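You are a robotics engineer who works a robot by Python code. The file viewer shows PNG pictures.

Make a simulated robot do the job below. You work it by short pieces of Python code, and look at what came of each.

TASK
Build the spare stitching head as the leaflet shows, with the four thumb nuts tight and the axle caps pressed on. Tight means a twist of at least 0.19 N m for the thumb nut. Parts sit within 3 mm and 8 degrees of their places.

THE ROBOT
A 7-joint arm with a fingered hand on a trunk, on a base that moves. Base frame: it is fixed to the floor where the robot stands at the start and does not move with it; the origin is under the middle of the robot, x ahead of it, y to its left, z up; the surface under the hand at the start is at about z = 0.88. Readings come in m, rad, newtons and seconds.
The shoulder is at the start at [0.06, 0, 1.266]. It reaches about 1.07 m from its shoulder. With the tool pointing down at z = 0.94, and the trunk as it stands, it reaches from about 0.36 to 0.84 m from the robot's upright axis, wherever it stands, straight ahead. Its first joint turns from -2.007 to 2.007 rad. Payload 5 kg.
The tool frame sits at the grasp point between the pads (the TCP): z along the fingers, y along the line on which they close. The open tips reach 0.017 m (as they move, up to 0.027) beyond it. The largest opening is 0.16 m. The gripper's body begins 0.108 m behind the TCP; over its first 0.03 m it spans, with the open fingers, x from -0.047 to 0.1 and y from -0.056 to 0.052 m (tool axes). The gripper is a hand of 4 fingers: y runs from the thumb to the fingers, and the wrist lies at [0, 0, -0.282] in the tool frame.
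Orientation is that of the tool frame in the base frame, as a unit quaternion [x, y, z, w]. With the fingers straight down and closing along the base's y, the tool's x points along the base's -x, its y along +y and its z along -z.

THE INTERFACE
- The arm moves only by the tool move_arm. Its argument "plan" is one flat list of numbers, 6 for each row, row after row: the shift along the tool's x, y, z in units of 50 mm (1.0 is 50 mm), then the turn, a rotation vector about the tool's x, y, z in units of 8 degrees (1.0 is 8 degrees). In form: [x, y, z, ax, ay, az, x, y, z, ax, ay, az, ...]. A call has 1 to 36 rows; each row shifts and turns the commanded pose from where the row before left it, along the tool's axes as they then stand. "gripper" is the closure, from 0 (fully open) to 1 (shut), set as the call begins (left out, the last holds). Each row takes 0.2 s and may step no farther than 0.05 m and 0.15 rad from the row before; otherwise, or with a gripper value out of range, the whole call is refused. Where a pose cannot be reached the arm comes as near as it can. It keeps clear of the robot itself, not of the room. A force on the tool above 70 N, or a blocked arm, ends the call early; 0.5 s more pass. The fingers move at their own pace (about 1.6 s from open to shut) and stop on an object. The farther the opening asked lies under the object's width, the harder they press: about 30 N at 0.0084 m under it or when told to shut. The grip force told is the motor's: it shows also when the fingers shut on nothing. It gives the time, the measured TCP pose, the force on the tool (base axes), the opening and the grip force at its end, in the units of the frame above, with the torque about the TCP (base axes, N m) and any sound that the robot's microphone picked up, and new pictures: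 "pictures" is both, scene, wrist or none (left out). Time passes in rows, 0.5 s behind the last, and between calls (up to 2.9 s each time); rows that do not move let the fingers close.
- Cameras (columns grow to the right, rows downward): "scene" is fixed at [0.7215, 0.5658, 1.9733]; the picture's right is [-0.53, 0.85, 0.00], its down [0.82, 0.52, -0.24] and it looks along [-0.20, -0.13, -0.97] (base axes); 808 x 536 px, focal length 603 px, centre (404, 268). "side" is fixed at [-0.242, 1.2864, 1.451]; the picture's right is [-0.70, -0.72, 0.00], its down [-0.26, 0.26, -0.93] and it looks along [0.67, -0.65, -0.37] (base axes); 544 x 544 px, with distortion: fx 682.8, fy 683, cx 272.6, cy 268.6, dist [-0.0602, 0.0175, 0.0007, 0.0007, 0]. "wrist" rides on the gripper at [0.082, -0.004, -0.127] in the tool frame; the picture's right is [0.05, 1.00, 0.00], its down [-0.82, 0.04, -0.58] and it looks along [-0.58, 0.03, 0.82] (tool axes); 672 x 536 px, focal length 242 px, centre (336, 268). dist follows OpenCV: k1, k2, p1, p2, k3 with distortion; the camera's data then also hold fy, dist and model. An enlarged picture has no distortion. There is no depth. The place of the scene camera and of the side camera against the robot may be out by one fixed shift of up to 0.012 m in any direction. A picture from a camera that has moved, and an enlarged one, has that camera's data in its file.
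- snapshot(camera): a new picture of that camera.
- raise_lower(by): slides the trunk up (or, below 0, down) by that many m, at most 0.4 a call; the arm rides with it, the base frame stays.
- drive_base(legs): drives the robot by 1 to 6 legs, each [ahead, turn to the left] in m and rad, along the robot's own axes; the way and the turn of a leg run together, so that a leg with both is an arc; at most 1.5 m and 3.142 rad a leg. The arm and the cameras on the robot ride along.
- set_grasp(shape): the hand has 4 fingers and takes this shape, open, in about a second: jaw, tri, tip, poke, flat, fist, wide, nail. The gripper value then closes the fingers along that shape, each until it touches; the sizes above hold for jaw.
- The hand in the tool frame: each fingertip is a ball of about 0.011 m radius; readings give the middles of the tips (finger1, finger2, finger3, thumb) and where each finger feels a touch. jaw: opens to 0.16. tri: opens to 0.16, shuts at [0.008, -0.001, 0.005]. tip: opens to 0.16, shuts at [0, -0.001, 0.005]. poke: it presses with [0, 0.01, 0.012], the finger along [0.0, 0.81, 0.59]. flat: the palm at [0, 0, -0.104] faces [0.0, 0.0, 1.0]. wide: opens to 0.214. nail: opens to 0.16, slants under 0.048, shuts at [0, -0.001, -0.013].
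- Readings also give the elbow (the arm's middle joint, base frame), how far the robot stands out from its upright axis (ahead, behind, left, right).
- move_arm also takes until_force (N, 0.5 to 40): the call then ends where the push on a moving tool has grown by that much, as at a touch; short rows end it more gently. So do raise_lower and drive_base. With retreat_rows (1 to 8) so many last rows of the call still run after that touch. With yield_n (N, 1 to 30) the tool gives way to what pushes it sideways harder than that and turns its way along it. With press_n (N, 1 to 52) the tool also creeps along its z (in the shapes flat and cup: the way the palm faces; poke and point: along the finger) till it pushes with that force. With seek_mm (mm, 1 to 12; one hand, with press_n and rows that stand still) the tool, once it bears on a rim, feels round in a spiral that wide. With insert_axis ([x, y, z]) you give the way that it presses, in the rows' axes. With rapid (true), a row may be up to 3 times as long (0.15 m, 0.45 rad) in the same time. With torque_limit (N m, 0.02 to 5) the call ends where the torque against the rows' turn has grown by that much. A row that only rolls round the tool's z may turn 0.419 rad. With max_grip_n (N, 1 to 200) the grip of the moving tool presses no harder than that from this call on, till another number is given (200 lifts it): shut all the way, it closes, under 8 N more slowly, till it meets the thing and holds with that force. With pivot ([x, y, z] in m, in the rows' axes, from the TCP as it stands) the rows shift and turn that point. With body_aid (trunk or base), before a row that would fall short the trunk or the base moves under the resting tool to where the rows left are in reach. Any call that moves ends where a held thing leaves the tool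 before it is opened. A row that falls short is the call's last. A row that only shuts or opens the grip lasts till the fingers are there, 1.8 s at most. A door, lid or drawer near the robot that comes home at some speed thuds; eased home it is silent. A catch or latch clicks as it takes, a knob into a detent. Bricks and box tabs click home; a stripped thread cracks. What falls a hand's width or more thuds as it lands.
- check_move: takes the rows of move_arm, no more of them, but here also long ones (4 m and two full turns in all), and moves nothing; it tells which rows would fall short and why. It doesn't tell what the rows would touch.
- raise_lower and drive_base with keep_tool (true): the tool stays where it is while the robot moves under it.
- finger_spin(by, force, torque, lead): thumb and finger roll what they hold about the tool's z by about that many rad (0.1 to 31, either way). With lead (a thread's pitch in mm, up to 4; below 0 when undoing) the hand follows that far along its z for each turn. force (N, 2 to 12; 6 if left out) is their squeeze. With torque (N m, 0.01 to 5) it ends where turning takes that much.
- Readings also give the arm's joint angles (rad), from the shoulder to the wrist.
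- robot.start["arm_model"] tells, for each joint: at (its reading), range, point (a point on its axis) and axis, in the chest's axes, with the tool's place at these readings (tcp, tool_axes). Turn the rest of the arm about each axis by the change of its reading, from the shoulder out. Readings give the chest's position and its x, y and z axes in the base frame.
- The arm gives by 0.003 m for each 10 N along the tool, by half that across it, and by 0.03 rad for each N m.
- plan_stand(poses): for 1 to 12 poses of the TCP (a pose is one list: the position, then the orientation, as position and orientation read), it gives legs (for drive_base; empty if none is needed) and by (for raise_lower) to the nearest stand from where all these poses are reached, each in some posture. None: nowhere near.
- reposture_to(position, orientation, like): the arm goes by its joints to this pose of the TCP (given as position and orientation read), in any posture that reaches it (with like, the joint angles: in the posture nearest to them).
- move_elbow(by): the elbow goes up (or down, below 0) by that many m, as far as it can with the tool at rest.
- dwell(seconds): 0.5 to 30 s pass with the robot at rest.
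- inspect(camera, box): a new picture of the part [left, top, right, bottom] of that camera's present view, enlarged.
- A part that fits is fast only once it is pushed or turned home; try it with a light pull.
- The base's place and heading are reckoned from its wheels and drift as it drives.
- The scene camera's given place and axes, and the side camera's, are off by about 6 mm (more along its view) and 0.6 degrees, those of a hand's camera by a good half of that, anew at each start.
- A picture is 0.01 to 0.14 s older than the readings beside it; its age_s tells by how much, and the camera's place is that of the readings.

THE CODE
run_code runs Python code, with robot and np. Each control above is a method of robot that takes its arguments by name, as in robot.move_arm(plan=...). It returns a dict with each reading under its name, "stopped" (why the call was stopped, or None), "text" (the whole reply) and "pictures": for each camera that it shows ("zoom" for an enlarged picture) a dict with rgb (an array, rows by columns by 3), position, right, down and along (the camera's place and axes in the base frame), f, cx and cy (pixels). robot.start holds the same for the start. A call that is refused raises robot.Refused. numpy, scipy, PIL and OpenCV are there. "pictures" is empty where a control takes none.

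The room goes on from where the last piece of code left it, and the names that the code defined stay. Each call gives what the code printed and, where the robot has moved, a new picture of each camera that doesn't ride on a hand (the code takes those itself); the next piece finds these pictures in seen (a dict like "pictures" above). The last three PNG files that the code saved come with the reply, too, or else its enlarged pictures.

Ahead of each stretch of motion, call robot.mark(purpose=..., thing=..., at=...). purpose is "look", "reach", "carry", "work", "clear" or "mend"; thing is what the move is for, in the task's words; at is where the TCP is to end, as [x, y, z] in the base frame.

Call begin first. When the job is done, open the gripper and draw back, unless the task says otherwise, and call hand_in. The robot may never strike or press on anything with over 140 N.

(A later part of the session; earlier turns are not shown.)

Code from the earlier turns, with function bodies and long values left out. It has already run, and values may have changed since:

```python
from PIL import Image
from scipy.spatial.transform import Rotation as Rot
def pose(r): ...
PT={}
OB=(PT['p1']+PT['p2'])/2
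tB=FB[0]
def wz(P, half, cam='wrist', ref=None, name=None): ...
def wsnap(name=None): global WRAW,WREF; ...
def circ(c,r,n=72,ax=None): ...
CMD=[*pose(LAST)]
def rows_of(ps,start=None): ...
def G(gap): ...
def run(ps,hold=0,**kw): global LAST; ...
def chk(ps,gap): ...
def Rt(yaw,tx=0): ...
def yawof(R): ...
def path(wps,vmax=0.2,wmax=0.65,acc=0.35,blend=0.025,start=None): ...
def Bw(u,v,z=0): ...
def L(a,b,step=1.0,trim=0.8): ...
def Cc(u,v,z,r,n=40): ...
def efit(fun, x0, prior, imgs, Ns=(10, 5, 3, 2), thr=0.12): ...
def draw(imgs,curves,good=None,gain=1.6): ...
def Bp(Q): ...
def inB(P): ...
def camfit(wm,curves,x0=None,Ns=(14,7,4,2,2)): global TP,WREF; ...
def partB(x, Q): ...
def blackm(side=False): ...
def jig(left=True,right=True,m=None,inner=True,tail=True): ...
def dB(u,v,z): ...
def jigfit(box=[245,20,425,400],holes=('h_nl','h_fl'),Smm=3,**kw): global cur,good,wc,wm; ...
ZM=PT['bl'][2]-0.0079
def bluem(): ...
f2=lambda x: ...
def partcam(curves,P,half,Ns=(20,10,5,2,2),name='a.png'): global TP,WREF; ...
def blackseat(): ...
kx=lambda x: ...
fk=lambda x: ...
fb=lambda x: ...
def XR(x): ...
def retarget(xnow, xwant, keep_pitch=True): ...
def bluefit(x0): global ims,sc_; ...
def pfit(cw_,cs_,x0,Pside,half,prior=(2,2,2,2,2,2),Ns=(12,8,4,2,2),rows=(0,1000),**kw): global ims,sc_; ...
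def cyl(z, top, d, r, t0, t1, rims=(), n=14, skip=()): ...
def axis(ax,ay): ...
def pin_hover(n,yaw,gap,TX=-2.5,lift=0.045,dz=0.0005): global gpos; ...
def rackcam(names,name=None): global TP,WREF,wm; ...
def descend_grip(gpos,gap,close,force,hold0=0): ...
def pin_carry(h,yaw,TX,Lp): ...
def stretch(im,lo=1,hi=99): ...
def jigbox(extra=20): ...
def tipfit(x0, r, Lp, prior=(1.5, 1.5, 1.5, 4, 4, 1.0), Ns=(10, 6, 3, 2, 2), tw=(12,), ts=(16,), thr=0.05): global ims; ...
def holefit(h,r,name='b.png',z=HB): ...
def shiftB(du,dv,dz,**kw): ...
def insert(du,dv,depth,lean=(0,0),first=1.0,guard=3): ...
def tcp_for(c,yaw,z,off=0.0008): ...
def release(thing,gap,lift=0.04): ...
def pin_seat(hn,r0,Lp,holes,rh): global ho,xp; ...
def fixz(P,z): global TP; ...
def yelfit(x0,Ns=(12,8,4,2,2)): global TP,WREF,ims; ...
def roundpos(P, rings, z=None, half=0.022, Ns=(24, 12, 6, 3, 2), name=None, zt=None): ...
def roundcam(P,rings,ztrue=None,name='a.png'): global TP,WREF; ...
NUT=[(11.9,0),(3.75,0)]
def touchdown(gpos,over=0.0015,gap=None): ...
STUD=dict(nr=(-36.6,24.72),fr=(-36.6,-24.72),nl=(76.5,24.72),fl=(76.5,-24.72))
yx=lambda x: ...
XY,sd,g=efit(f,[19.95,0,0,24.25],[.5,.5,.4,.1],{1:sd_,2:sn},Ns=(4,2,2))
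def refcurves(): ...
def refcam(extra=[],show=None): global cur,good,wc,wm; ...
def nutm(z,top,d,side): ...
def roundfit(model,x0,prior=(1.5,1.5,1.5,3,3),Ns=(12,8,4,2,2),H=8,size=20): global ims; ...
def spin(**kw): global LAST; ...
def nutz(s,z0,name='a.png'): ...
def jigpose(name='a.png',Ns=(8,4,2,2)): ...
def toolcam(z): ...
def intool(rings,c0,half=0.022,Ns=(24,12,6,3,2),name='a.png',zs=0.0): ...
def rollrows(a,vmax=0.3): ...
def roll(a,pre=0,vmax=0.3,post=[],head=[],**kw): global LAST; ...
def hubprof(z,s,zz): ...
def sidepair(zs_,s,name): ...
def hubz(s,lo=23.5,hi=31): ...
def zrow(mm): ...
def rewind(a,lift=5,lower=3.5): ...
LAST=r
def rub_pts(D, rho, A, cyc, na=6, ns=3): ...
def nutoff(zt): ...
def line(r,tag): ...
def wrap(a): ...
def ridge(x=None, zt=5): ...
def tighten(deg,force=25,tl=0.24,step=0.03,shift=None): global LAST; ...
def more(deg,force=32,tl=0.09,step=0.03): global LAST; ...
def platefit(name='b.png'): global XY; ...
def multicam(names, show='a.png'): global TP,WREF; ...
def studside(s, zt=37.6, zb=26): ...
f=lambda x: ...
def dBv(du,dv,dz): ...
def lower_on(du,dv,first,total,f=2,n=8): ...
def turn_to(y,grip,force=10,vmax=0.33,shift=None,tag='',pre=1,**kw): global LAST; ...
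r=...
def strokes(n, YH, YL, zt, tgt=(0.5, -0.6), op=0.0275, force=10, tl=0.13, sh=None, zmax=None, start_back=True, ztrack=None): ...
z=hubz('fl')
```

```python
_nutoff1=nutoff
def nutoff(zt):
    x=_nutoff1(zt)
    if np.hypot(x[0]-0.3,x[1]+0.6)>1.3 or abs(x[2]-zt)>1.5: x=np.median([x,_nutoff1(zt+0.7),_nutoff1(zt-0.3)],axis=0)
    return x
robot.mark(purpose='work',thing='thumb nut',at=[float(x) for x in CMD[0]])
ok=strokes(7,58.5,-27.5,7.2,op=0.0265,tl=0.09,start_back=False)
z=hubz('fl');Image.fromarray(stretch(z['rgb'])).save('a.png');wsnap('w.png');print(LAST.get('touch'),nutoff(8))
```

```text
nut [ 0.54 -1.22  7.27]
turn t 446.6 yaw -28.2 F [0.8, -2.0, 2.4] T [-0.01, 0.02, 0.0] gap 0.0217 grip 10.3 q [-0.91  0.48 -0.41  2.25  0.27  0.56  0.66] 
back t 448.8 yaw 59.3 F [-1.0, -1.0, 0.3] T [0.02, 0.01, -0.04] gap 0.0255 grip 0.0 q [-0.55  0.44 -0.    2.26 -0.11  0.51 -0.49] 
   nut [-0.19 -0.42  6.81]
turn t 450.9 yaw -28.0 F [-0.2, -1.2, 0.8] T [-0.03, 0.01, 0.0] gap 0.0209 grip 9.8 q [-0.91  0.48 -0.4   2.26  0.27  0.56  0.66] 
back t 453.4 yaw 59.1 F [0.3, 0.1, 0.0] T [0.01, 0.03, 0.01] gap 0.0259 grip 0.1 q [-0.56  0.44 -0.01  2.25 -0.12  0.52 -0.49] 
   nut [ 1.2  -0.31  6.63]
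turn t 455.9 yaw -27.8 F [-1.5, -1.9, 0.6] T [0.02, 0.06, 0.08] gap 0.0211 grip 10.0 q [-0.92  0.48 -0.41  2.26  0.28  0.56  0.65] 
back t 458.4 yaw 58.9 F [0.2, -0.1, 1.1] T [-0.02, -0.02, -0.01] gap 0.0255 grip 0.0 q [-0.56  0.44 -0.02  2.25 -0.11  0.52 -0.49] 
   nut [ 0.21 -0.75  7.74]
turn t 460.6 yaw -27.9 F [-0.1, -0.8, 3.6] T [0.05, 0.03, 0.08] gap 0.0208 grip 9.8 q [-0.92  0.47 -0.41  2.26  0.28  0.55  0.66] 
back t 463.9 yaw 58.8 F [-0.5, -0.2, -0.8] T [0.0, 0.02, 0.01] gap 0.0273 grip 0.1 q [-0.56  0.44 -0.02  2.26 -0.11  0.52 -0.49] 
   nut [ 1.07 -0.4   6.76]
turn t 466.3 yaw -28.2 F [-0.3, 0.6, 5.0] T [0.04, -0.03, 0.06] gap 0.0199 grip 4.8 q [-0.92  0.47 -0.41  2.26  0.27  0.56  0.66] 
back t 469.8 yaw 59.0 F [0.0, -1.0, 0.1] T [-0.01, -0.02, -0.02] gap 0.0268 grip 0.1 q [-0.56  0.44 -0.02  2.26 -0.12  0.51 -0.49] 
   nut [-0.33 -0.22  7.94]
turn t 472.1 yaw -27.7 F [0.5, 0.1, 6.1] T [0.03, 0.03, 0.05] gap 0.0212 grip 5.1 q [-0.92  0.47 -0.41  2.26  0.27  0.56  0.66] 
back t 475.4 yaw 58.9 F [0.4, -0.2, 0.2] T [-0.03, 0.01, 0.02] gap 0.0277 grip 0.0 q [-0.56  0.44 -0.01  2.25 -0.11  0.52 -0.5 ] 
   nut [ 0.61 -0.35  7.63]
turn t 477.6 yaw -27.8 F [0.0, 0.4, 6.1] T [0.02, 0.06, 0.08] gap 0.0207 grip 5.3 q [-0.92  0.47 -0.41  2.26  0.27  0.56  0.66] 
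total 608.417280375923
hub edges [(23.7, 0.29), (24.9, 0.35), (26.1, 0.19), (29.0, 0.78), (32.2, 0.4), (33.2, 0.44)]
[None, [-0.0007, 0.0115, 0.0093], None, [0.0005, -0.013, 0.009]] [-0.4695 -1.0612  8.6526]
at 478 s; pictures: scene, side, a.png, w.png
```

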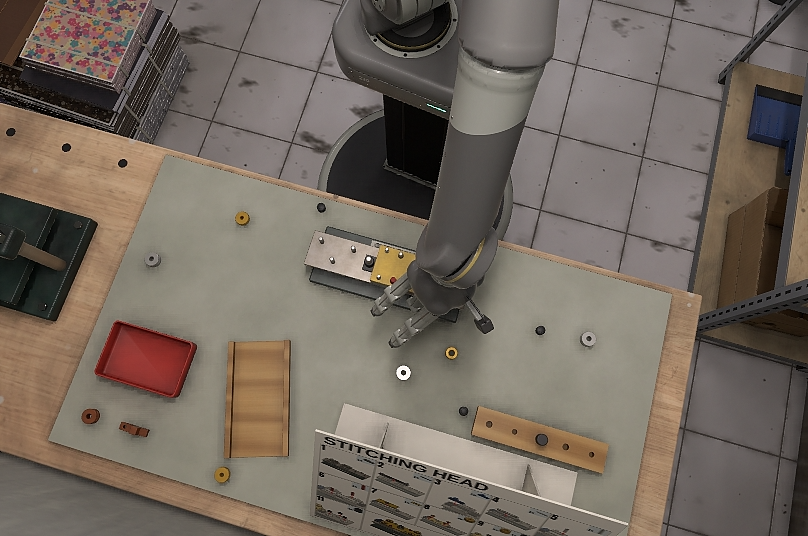

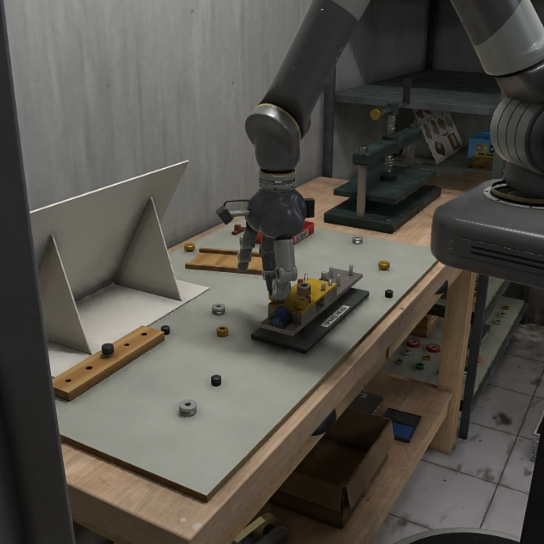

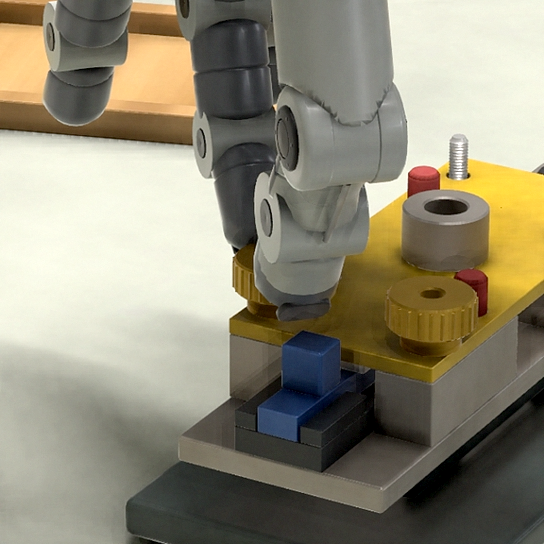

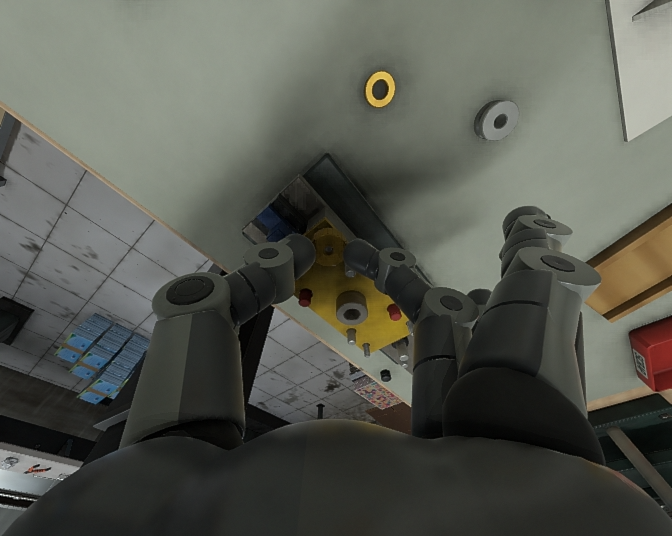

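```python
def back_and_down(y,gap,dz,sx=0,sy=0):
    global LAST
    a=np.radians(wrap(yawof(pose(LAST)[1])-y))
    r=robot.move_arm(plan=[0.0]*6+rollrows(a,0.33)+[sx/100,sy/100,dz/100,0,0,0]*2,gripper=G(gap));LAST=r;line(r,'back')
    CMD[0]=pose(r)[0];CMD[1]=Rt(yawof(pose(r)[1]),0);return r
robot.mark(purpose='work',thing='thumb nut',at=[float(x) for x in Bw(*STUD['fl'],43.6)])
r=back_and_down(61.5,0.0285,4.0)
x=nutoff(3.5);print(x,'ridge',ridge(x))
z=hubz('fl');Image.fromarray(stretch(z['rgb'])).save('a.png');wz(Bw(*STUD['fl'],40),0.05,name='b.png')
```

```text
back t 481.4 yaw 61.8 F [-0.5, 0.9, -0.5] T [-0.01, 0.0, -0.01] gap 0.0285 grip 0.0 q [-0.55  0.45  0.    2.26 -0.13  0.51 -0.52] 
[ 0.7839 -0.7082  3.4906] ridge (7.6, 0.45)
hub edges [(25.3, 0.31), (29.3, 1.01)]
at 481 s; pictures: scene, side, a.png, b.png
```

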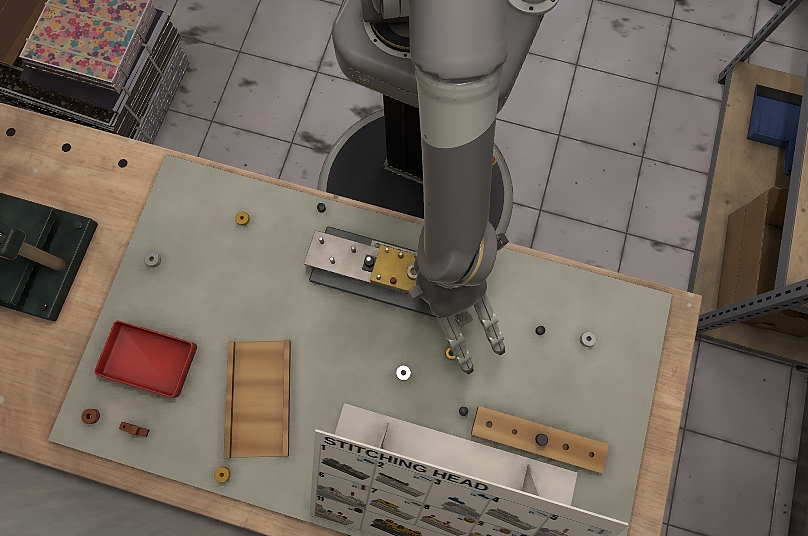

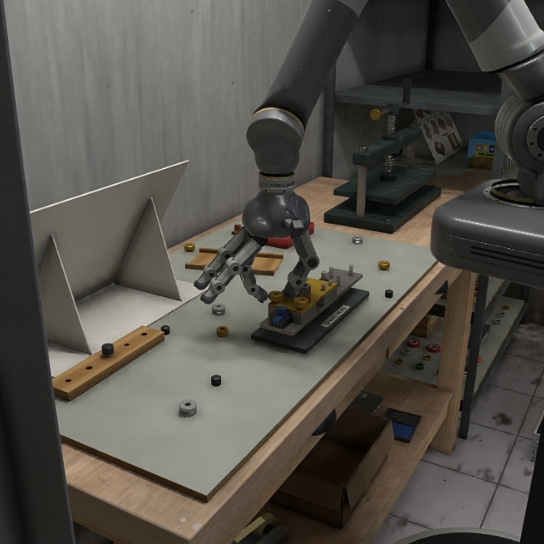

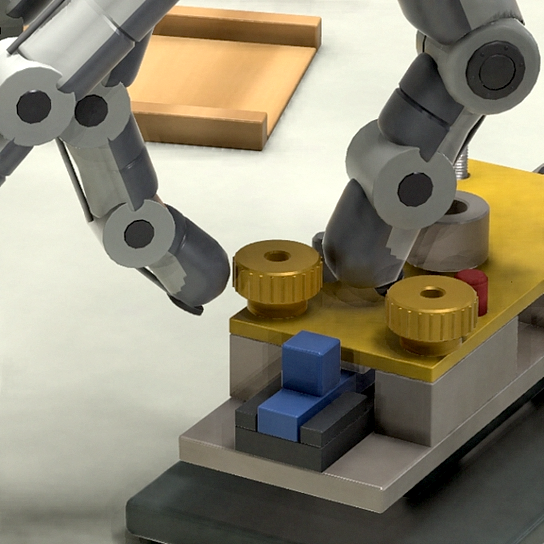

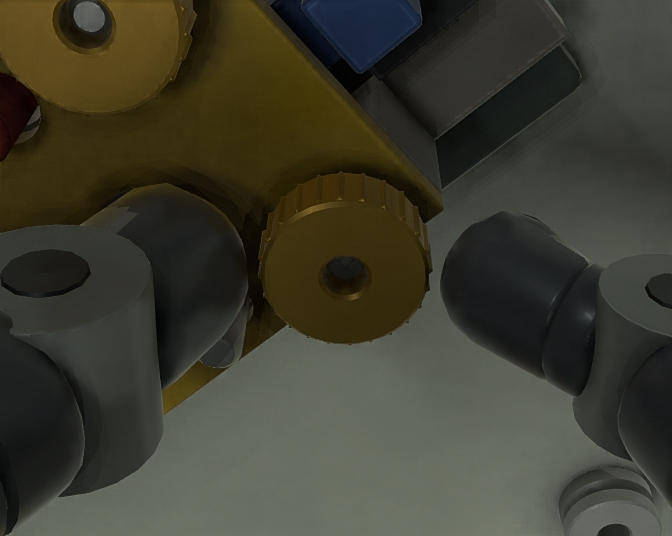

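```python
robot.mark(purpose='work',thing='thumb nut',at=[float(x) for x in CMD[0]])
r=tighten(27,force=28,tl=0.26,step=0.035)
x=nutoff(3.5);print(x,'ridge',ridge(x))
z=hubz('fl');Image.fromarray(stretch(z['rgb'])).save('a.png');wz(Bw(*STUD['fl'],40),0.05,name='b.png')
```

```text
tighten t 486.5 yaw 35.6 F [2.2, -5.7, 0.0] T [0.0, -0.05, 0.18] gap 0.0182 grip 23.2 q [-0.65  0.45 -0.11  2.26 -0.01  0.5  -0.16] 
turned 26.1 [None, [0.0009, 0.0123, 0.0064], None, [-0.0004, -0.0125, 0.0043]] []
[ 2.0808 -0.3335  3.6282] ridge (1.1, 0.49)
hub edges [(24.9, 0.28), (29.2, 0.94)]
at 486 s; pictures: scene, side, a.png, b.png
```

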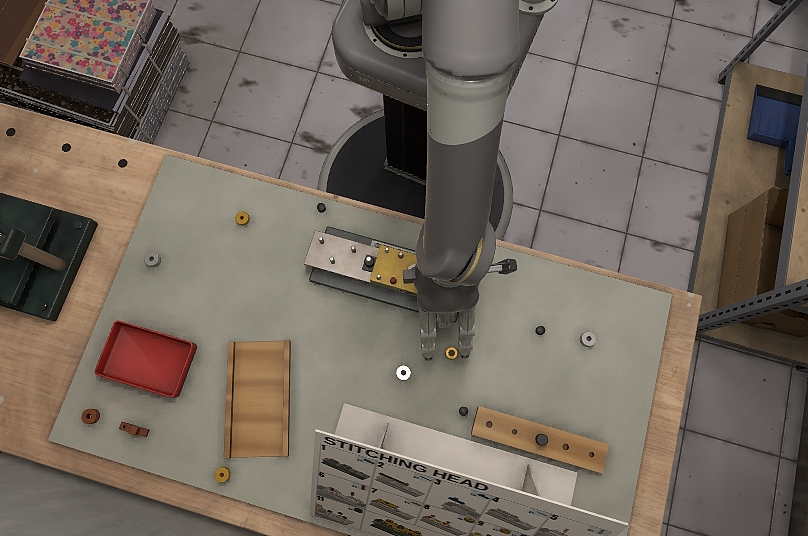

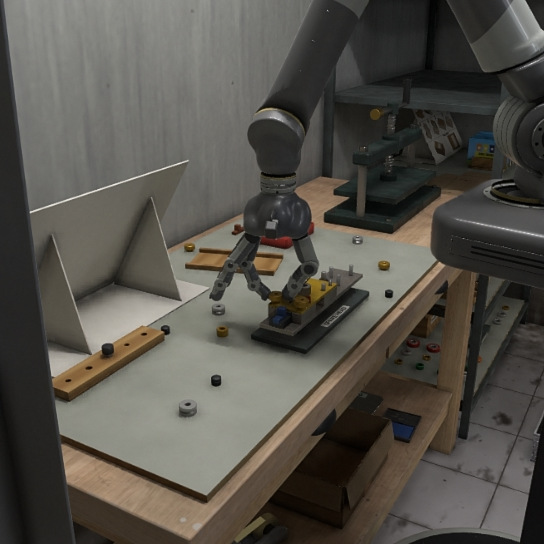

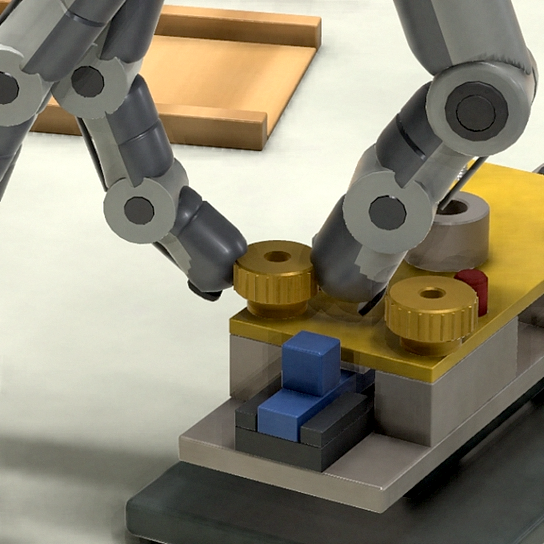

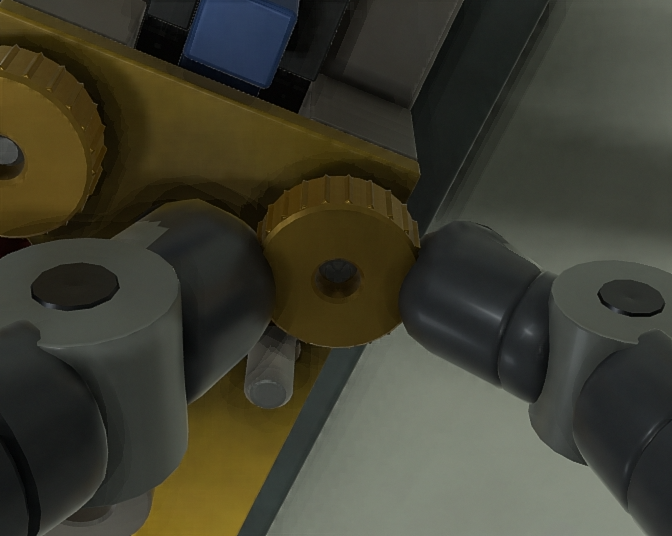

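```python
robot.mark(purpose='work',thing='thumb nut',at=[float(x) for x in CMD[0]])
r=turn_to(61,0.0265,shift=[0.9,0,0],tag='back',force=28)
x=nutoff(3.5);print(x,'ridge',ridge(x))
sh=None if abs(x[0])<0.5 else [x[0],0,0]
r=tighten(26,force=30,tl=0.27,step=0.035,shift=sh)
x=nutoff(3.5);print(x,'ridge',ridge(x))
z=hubz('fl');Image.fromarray(stretch(z['rgb'])).save('a.png');wz(Bw(*STUD['fl'],40),0.05,name='b.png')
```

```text
back t 489.4 yaw 61.1 F [0.8, 0.1, 0.0] T [0.03, 0.03, 0.04] gap 0.0270 grip 0.1 q [-0.55  0.45  0.01  2.26 -0.13  0.5  -0.5 ] 
[ 0.0032 -0.2225  3.3778] ridge (1.9, 0.45)
tighten t 493.7 yaw 46.3 F [-0.6, -0.6, 0.0] T [0.03, 0.01, 0.22] gap 0.0207 grip 29.9 q [-0.59  0.45 -0.04  2.26 -0.06  0.49 -0.31] stopped in row 10: the torque grew by the amount asked; the commanded pose is now the measured one
turned 14.8 [None, [-0.0004, 0.0121, 0.0054], None, [0.0015, -0.0121, 0.0034]] []
[-0.3382 -0.2147  3.4666] ridge (7.6, 0.42)
hub edges [(24.9, 0.23), (29.1, 0.99)]
at 494 s; pictures: scene, side, a.png, b.png
```

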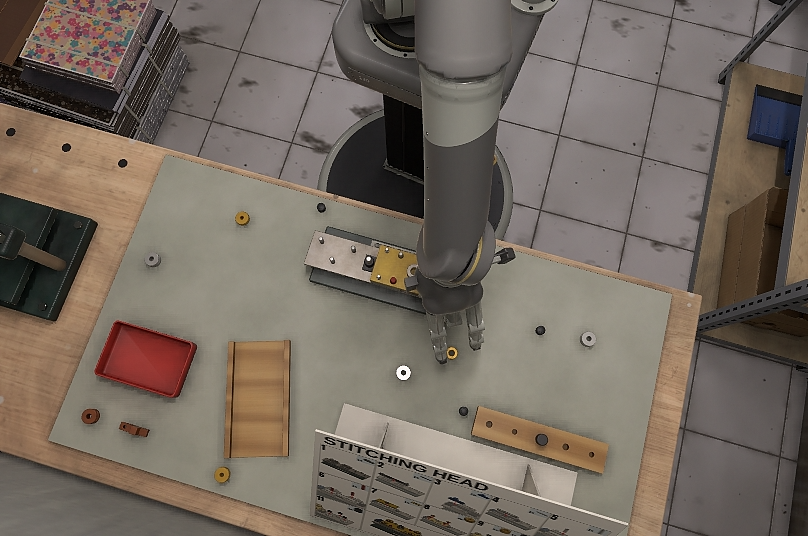

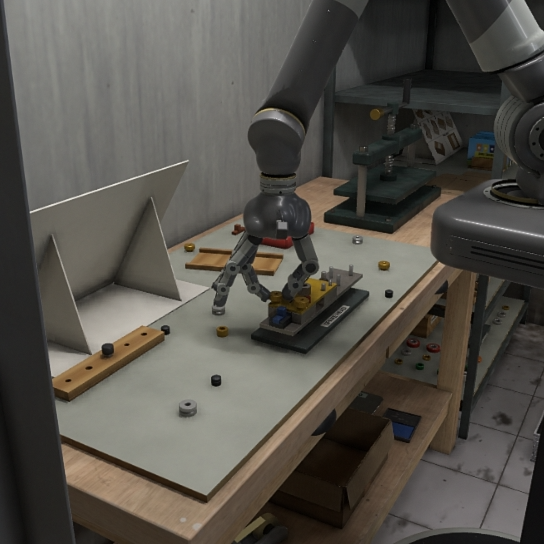

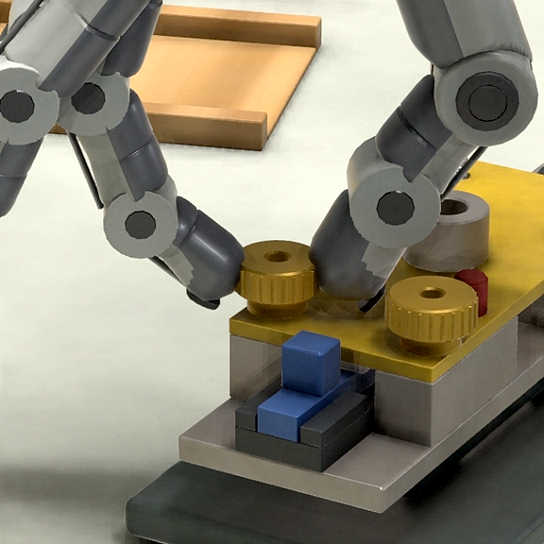

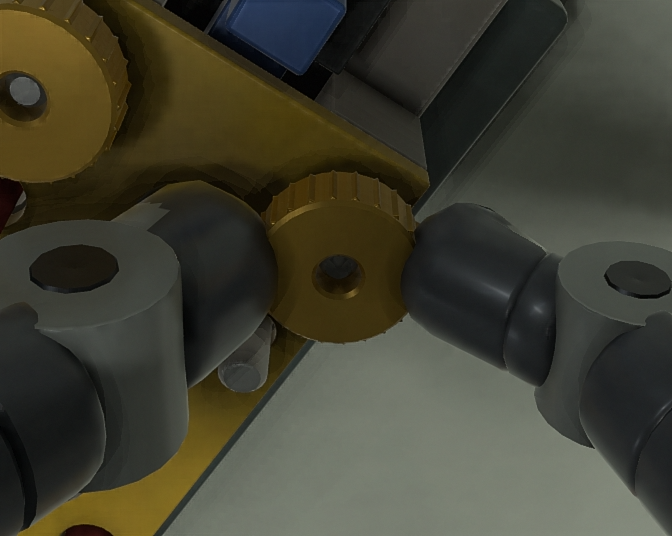

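```python
robot.mark(purpose='work',thing='thumb nut',at=[float(x) for x in CMD[0]])
r=more(9,force=32,tl=0.08)
x=nutoff(3.5);print(x,'ridge',ridge(x))
tp=Bw(*STUD['fl'],40.06)-CMD[1]@x/1000;print((tp-pose(LAST)[0])*1000)
CMD[0]=tp.copy()
yp=20
hov=tcp_for(PT['N4'],yp,ZM+0.02+0.025)
ps=path([(tp+[0,0,0.05],yawof(CMD[1])),(np.r_[hov[:2]+0.12*tB[:2],OB[2]+0.088],yp),(hov+[0,0,0.04],yp),(hov,yp)],vmax=0.22,wmax=0.7)
chk(ps,0.033)
for q,Rq in ps: print(inB(q).round(0),round(yawof(Rq)))
print(robot.check_move(plan=rows_of(ps+[(hov-[0,0,0.026],ps[-1][1])]))['text'])
```

```text
more t 495.3 yaw 40.8 F [0.0, -0.8, 0.4] T [0.09, -0.04, 0.31] gap 0.0207 grip 29.6 q [-0.6   0.45 -0.07  2.26 -0.04  0.5  -0.24] stopped in row 5: the torque grew by the amount asked; the commanded pose is now the measured one
turned 5.5 [None, [-0.0007, 0.0121, 0.005], None, [0.0008, -0.0121, 0.0025]] ['chest axes: [[0.9906, 0.137, 0.0], [-0.137, 0.9906, -0.0001], [0.0, 0.0001, 1.0]]', 'stopped in row 5: the torque grew by the amount asked; the commanded pose is now the measured one']
[ 0.1398 -0.6355  2.5659] ridge (1.9, 0.48)
[ 2.5158 -0.7446 -1.3239]
rows 15 leaflet clearance 0.138 every row is in reach
[ 77. -25.  49.] 41
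[ 77. -25.  69.] 41
[ 56. -22.  90.] 39
[ 18. -15.  92.] 36
[-21.  -8.  91.] 34
[-60.  -1.  90.] 31
[-99.   6.  90.] 28
[-138.   13.   89.] 25
[-177.   19.   88.] 22
[-218.   24.   82.] 20
[-258.   24.   67.] 20
[-297.   24.   51.] 20
[-321.   24.   29.] 20
[-322.   24.   10.] 20
[-322.   24.    3.] 20
every row is in reach
fingertips at the last pose, as now bent (base frame): [[0.65, 0.179, 0.905], [0.589, 0.125, 0.903], [0.677, 0.125, 0.906], [0.551, 0.112, 0.905]]
at 495 s; pictures: scene, side, 1100_zoom.png, 1101_zoom.png
```

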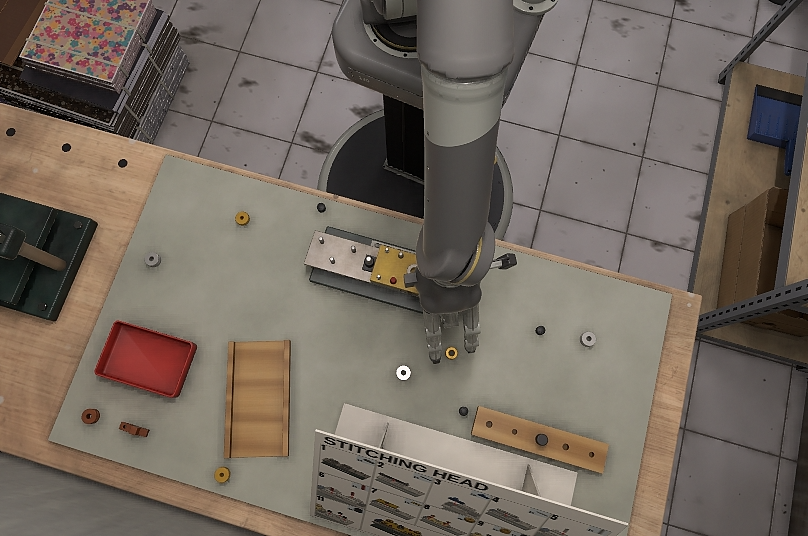

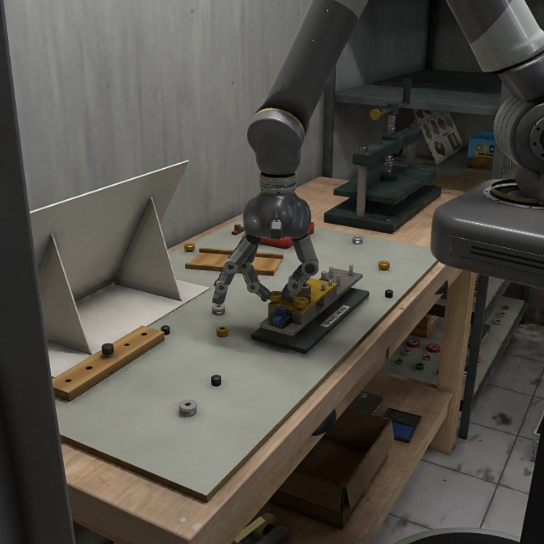

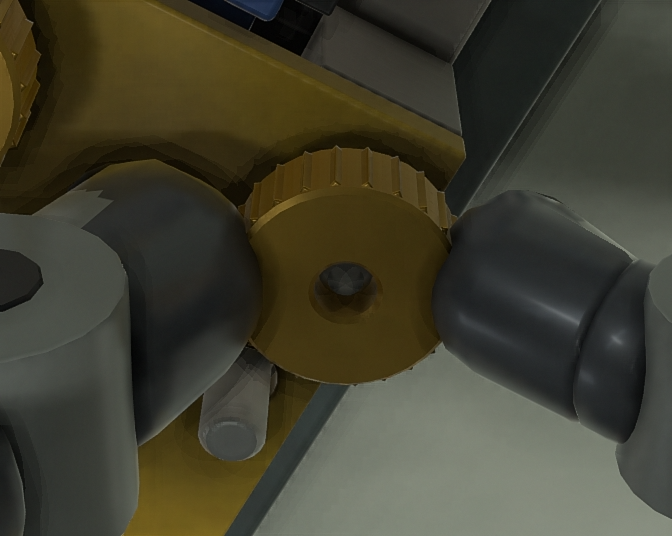

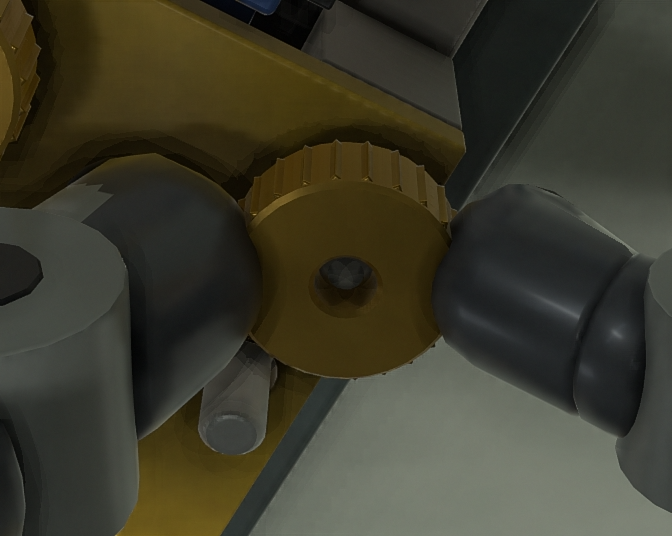

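```python
yp=44
hov=tcp_for(PT['N4'],yp,ZM+0.02+0.025)
ps=path([(tp+[0,0,0.05],yawof(CMD[1])),(np.r_[hov[:2]+0.12*tB[:2],OB[2]+0.085],yp),(hov+[0,0,0.035],yp),(hov,yp)],vmax=0.22,wmax=0.7)
chk(ps+[(hov-[0,0,0.026],ps[-1][1])],0.033)
robot.mark(purpose='reach',thing='thumb nut',at=[float(x) for x in tcp_for(PT['N4'],yp,ZM+0.02)])
r=run([(CMD[0].copy(),CMD[1].copy())]+ps,gripper=G(0.029))
roundcam(PT['N4'],NUT);Image.fromarray(WRAW['rgb']).save('w.png')
xp=platefit();jigpose(name=None)
```

```text
rows 15 leaflet clearance 0.138 every row is in reach
t 499.3 pos [0.5708 0.1179 0.9348] yaw 43.74 tilt [ 0. 11.] F [1.0, -0.4, -0.4] T [0.04, -0.02, 0.01] gap 0.0291 grip 0.0 | read-cmd mm [-4.7  0.1 -1.1] 
  tips [-0.0001, 0.0241, 0.0064] [0.0, -0.0271, 0.0041] q [0.408, 0.548, -0.11, 2.283, 0.12, 0.375, -1.424] chest z 1.2688 ["joints allow a turn about the tool's z of: [5.76, -2.618]"]
round: scale 0.68% inl 0.79 tcp [0.5693 0.118  0.9348] true-cmd [-6.2  0.1 -1.1] part in tool [-4.6   3.4  27.98]
plate [19.3  -0.31 -0.08] [0.09 0.05 0.07] 0.4834558823529412
jig [ 0.46  0.01 -0.01] [0.11 0.11 0.05] 0.5981873111782477
at 499 s; pictures: scene, side, a.png, w.png, b.png
```

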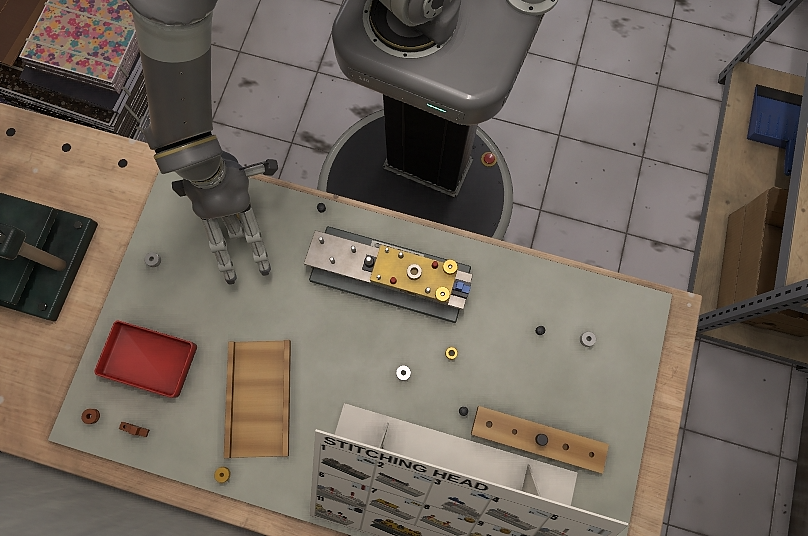

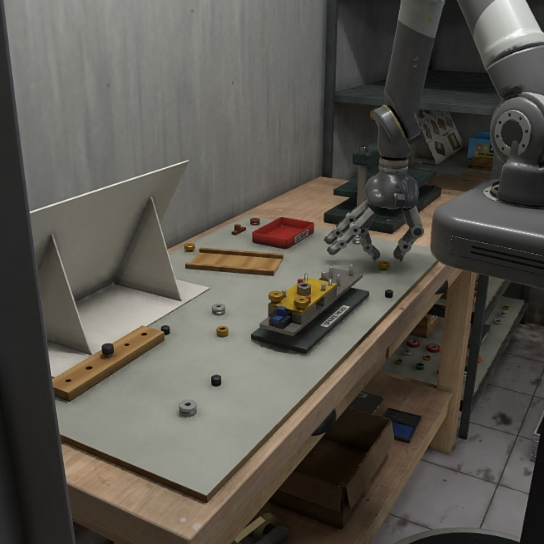

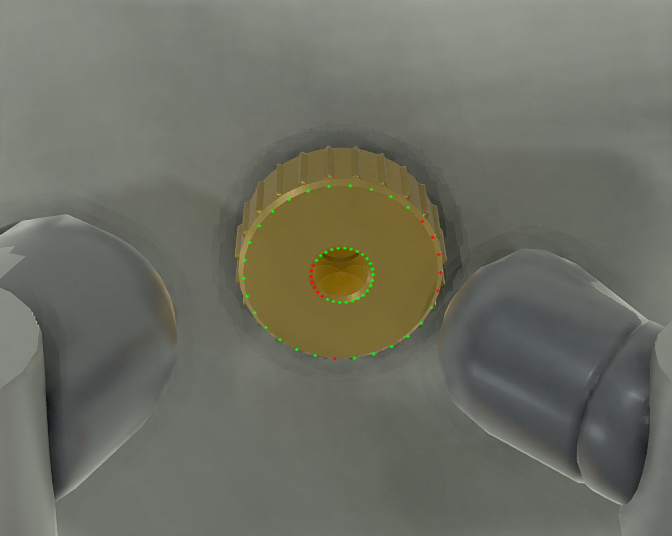

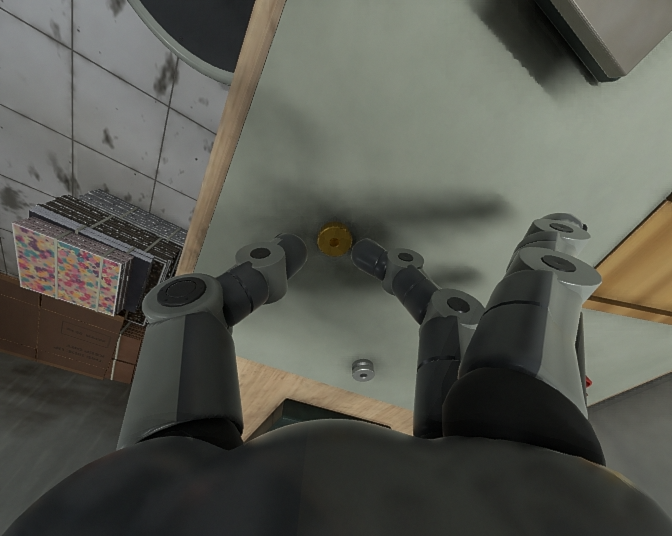

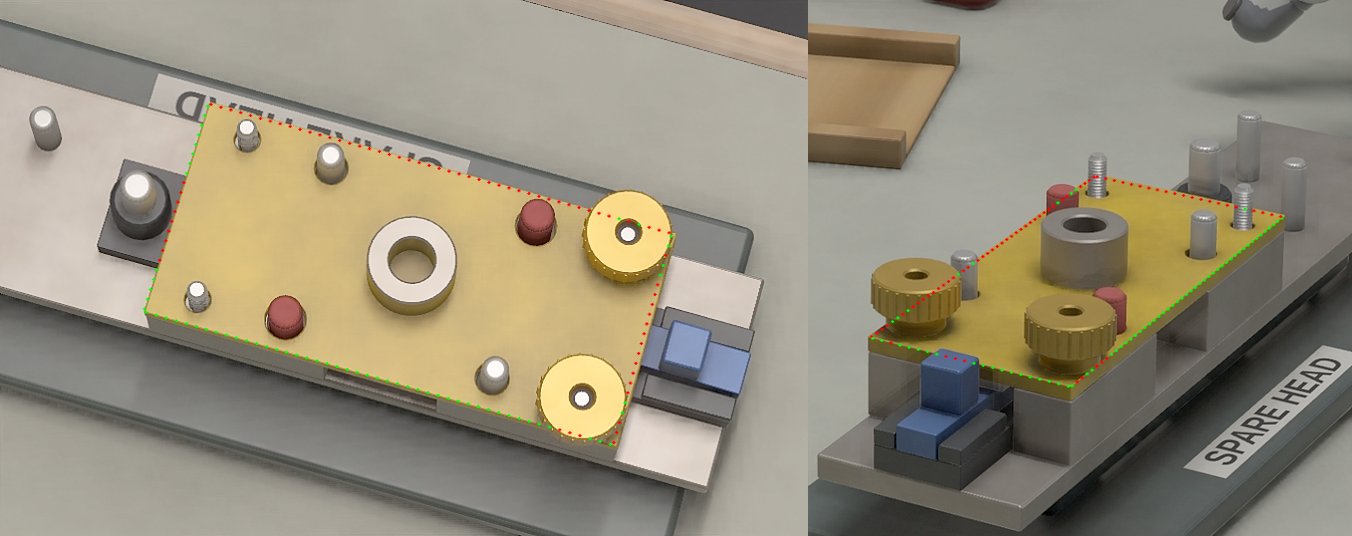

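```python
XY[:3]=xp
gpos=tcp_for(PT['N4'],yp,ZM+0.02)
r=touchdown(gpos,over=0.001,gap=0.038)
x=nutoff(3.3);print('before grip',x)
if np.hypot(x[0],x[1]+0.8)<2.2:
    r=run([],hold=1,gripper=G(0.016),max_grip_n=10)
    x=nutoff(3.3);print(x)
wsnap('w.png');wz(PT['N4'],0.035,name='a.png')
```

```text
t 501.8 pos [0.5756 0.1184 0.9113] yaw 43.69 tilt [ 2. 10.] F [-1.3, -0.5, 0.0] T [-0.03, 0.0, 0.0] gap 0.0383 grip 0.0 | read-cmd mm [0.1 0.6 1.4] 
  tips [-0.0001, 0.0285, 0.0061] [0.0003, -0.0311, 0.0038] q [0.401, 0.62, -0.108, 2.255, 0.187, 0.323, -1.454] chest z 1.2691 ['touch: [-, -, -, [-0.0078, -0.0345, 0.0183]]', "joints allow a turn about the tool's z of: [5.585, -2.618]", "stopped in row 9: the force on the tool changed by as much as was asked; the commanded pose now lies on the row's line, as far along as the tool got"]
STOPPED: stopped in row 9: the force on the tool changed by as much as was asked; the commanded pose now lies on the row's line, as far along as the tool got
before grip [ 0.4596 -1.0997  2.5019]
t 503.1 pos [0.5757 0.1185 0.9111] yaw 43.74 tilt [ 2. 10.] F [0.4, -0.5, -0.3] T [0.01, 0.03, 0.01] gap 0.0249 grip 10.0 | read-cmd mm [ 0.1  0.1 -0.2] 
  tips [0.0008, 0.019, 0.0046] [0.0001, -0.0237, 0.0027] q [0.403, 0.621, -0.106, 2.255, 0.187, 0.323, -1.456] chest z 1.2691 ['mean force: [-0.04, -0.05, 0.35]', 'touch: [-, [0.0016, 0.0113, 0.0046], -, [-0.0009, -0.0131, 0.0032]]', "joints allow a turn about the tool's z of: [5.585, -2.618]"]
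[ 0.254  -1.4372  2.4893]
at 503 s; pictures: scene, side, w.png, a.png
```

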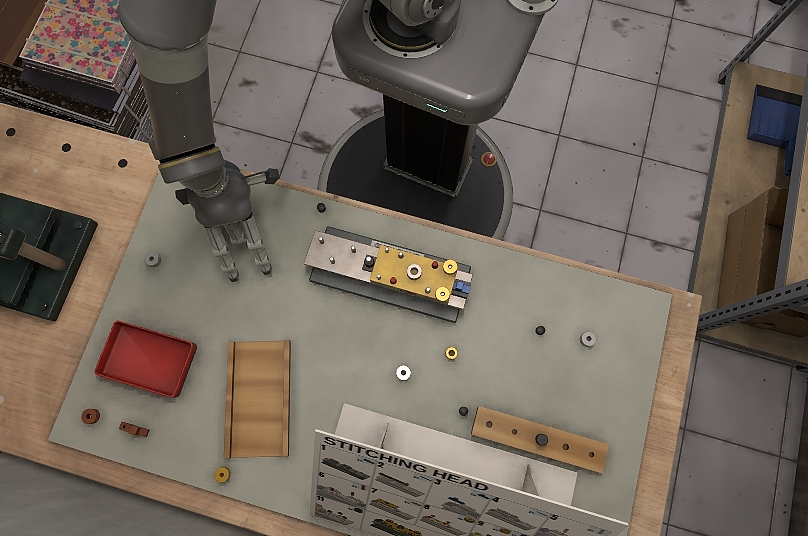

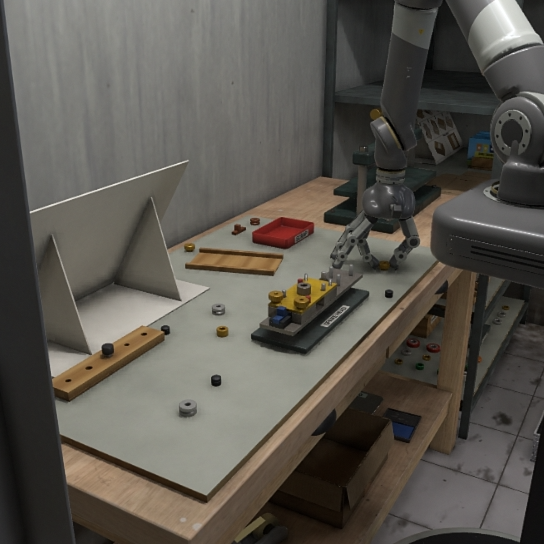

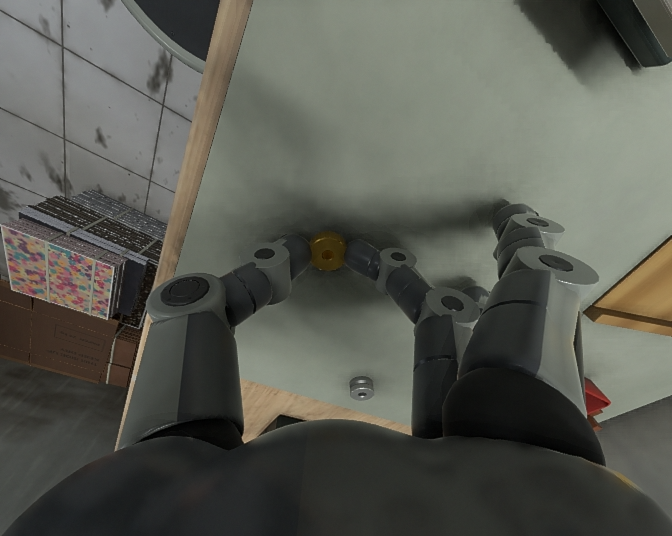

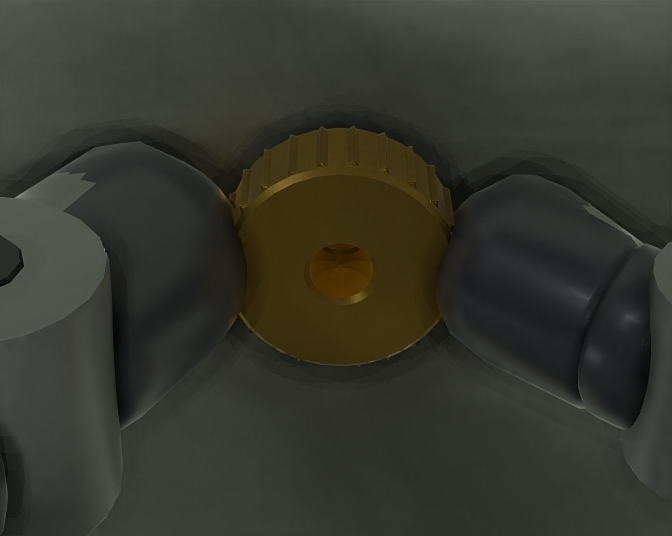

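```python
yaw_nr=44
c=Bw(*STUD['nr'],0);hov=np.r_[(c-Rt(yaw_nr,0)@np.array([0.25,-1.2,0])/1000)[:2],OB[2]+0.0615]
CMD[0]=gpos+[0,0,-0.0015];p0=CMD[0].copy()
ps=path([(p0+[0,0,0.055],yp),(np.r_[p0[:2]*0.6+hov[:2]*0.4,OB[2]+0.085],yp),(np.r_[hov[:2],OB[2]+0.085],yaw_nr),(hov,yaw_nr)],vmax=0.18,wmax=0.7,blend=0.02)
chk(ps+[(hov-[0,0,0.02],ps[-1][1])],0.025)
robot.mark(purpose='carry',thing='thumb nut',at=[float(x) for x in np.r_[hov[:2],OB[2]+0.048]])
r=run(ps)
def seated(*ss): return [circ(Bw(*STUD[s],40.06),r_,n) for s in ss for r_,n in((0.0119,120),(0.00375,60))]
refcam(extra=seated('nl','fl'),show='c.png')
xt=nutoff(2.6);print('nut in tool',xt)
x0=np.r_[inB(TP[0]+TP[1]@xt/1000),0,0];print(x0)
xn=roundfit(nutm,x0);studside('nr',33,27)
```

```text
rows 14 leaflet clearance 0.177 every row is in reach
t 506.1 pos [0.5043 0.3949 0.9973] yaw 43.48 tilt [-2. 10.] F [-0.6, -0.6, -1.2] T [-0.01, -0.01, 0.02] gap 0.0239 grip 10.6 | read-cmd mm [3.  1.7 3.2] 
  tips [0.0008, 0.019, 0.0046] [0.0, -0.0219, 0.0029] q [-0.356, 0.283, -0.084, 2.473, -0.023, 0.447, -0.543] chest z 1.2691 ['touch: [-, [0.0005, 0.011, 0.0041], -, [-0.0013, -0.0136, 0.0038]]', "joints allow a turn about the tool's z of: [5.411, -3.316]"]
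cam [ 2.3  -2.33  2.95  4.74  1.39  0.71] sd [0.15 0.22 0.06 0.95 0.76 0.74] inl 463/794
true tcp B [-37.04  18.65  62.8 ] yaw 43.49 tx -0.32 pitch 0.32 true-read [ 1.9 -1.2 -2. ] true-cmd [4.9 0.5 1.3]
nut in tool [ 3.2741 -1.2534 -1.1288]
[-34.7648  21.3081  63.9395   0.       0.    ]
ROUND top [-35.92  21.22  62.31  -0.65   0.59] [0.13 0.1  0.15 0.81 0.96] inl 0.53
stud nr [0.4 2.9] inl 1.00
at 506 s; pictures: scene, side, c.png, a.png
```

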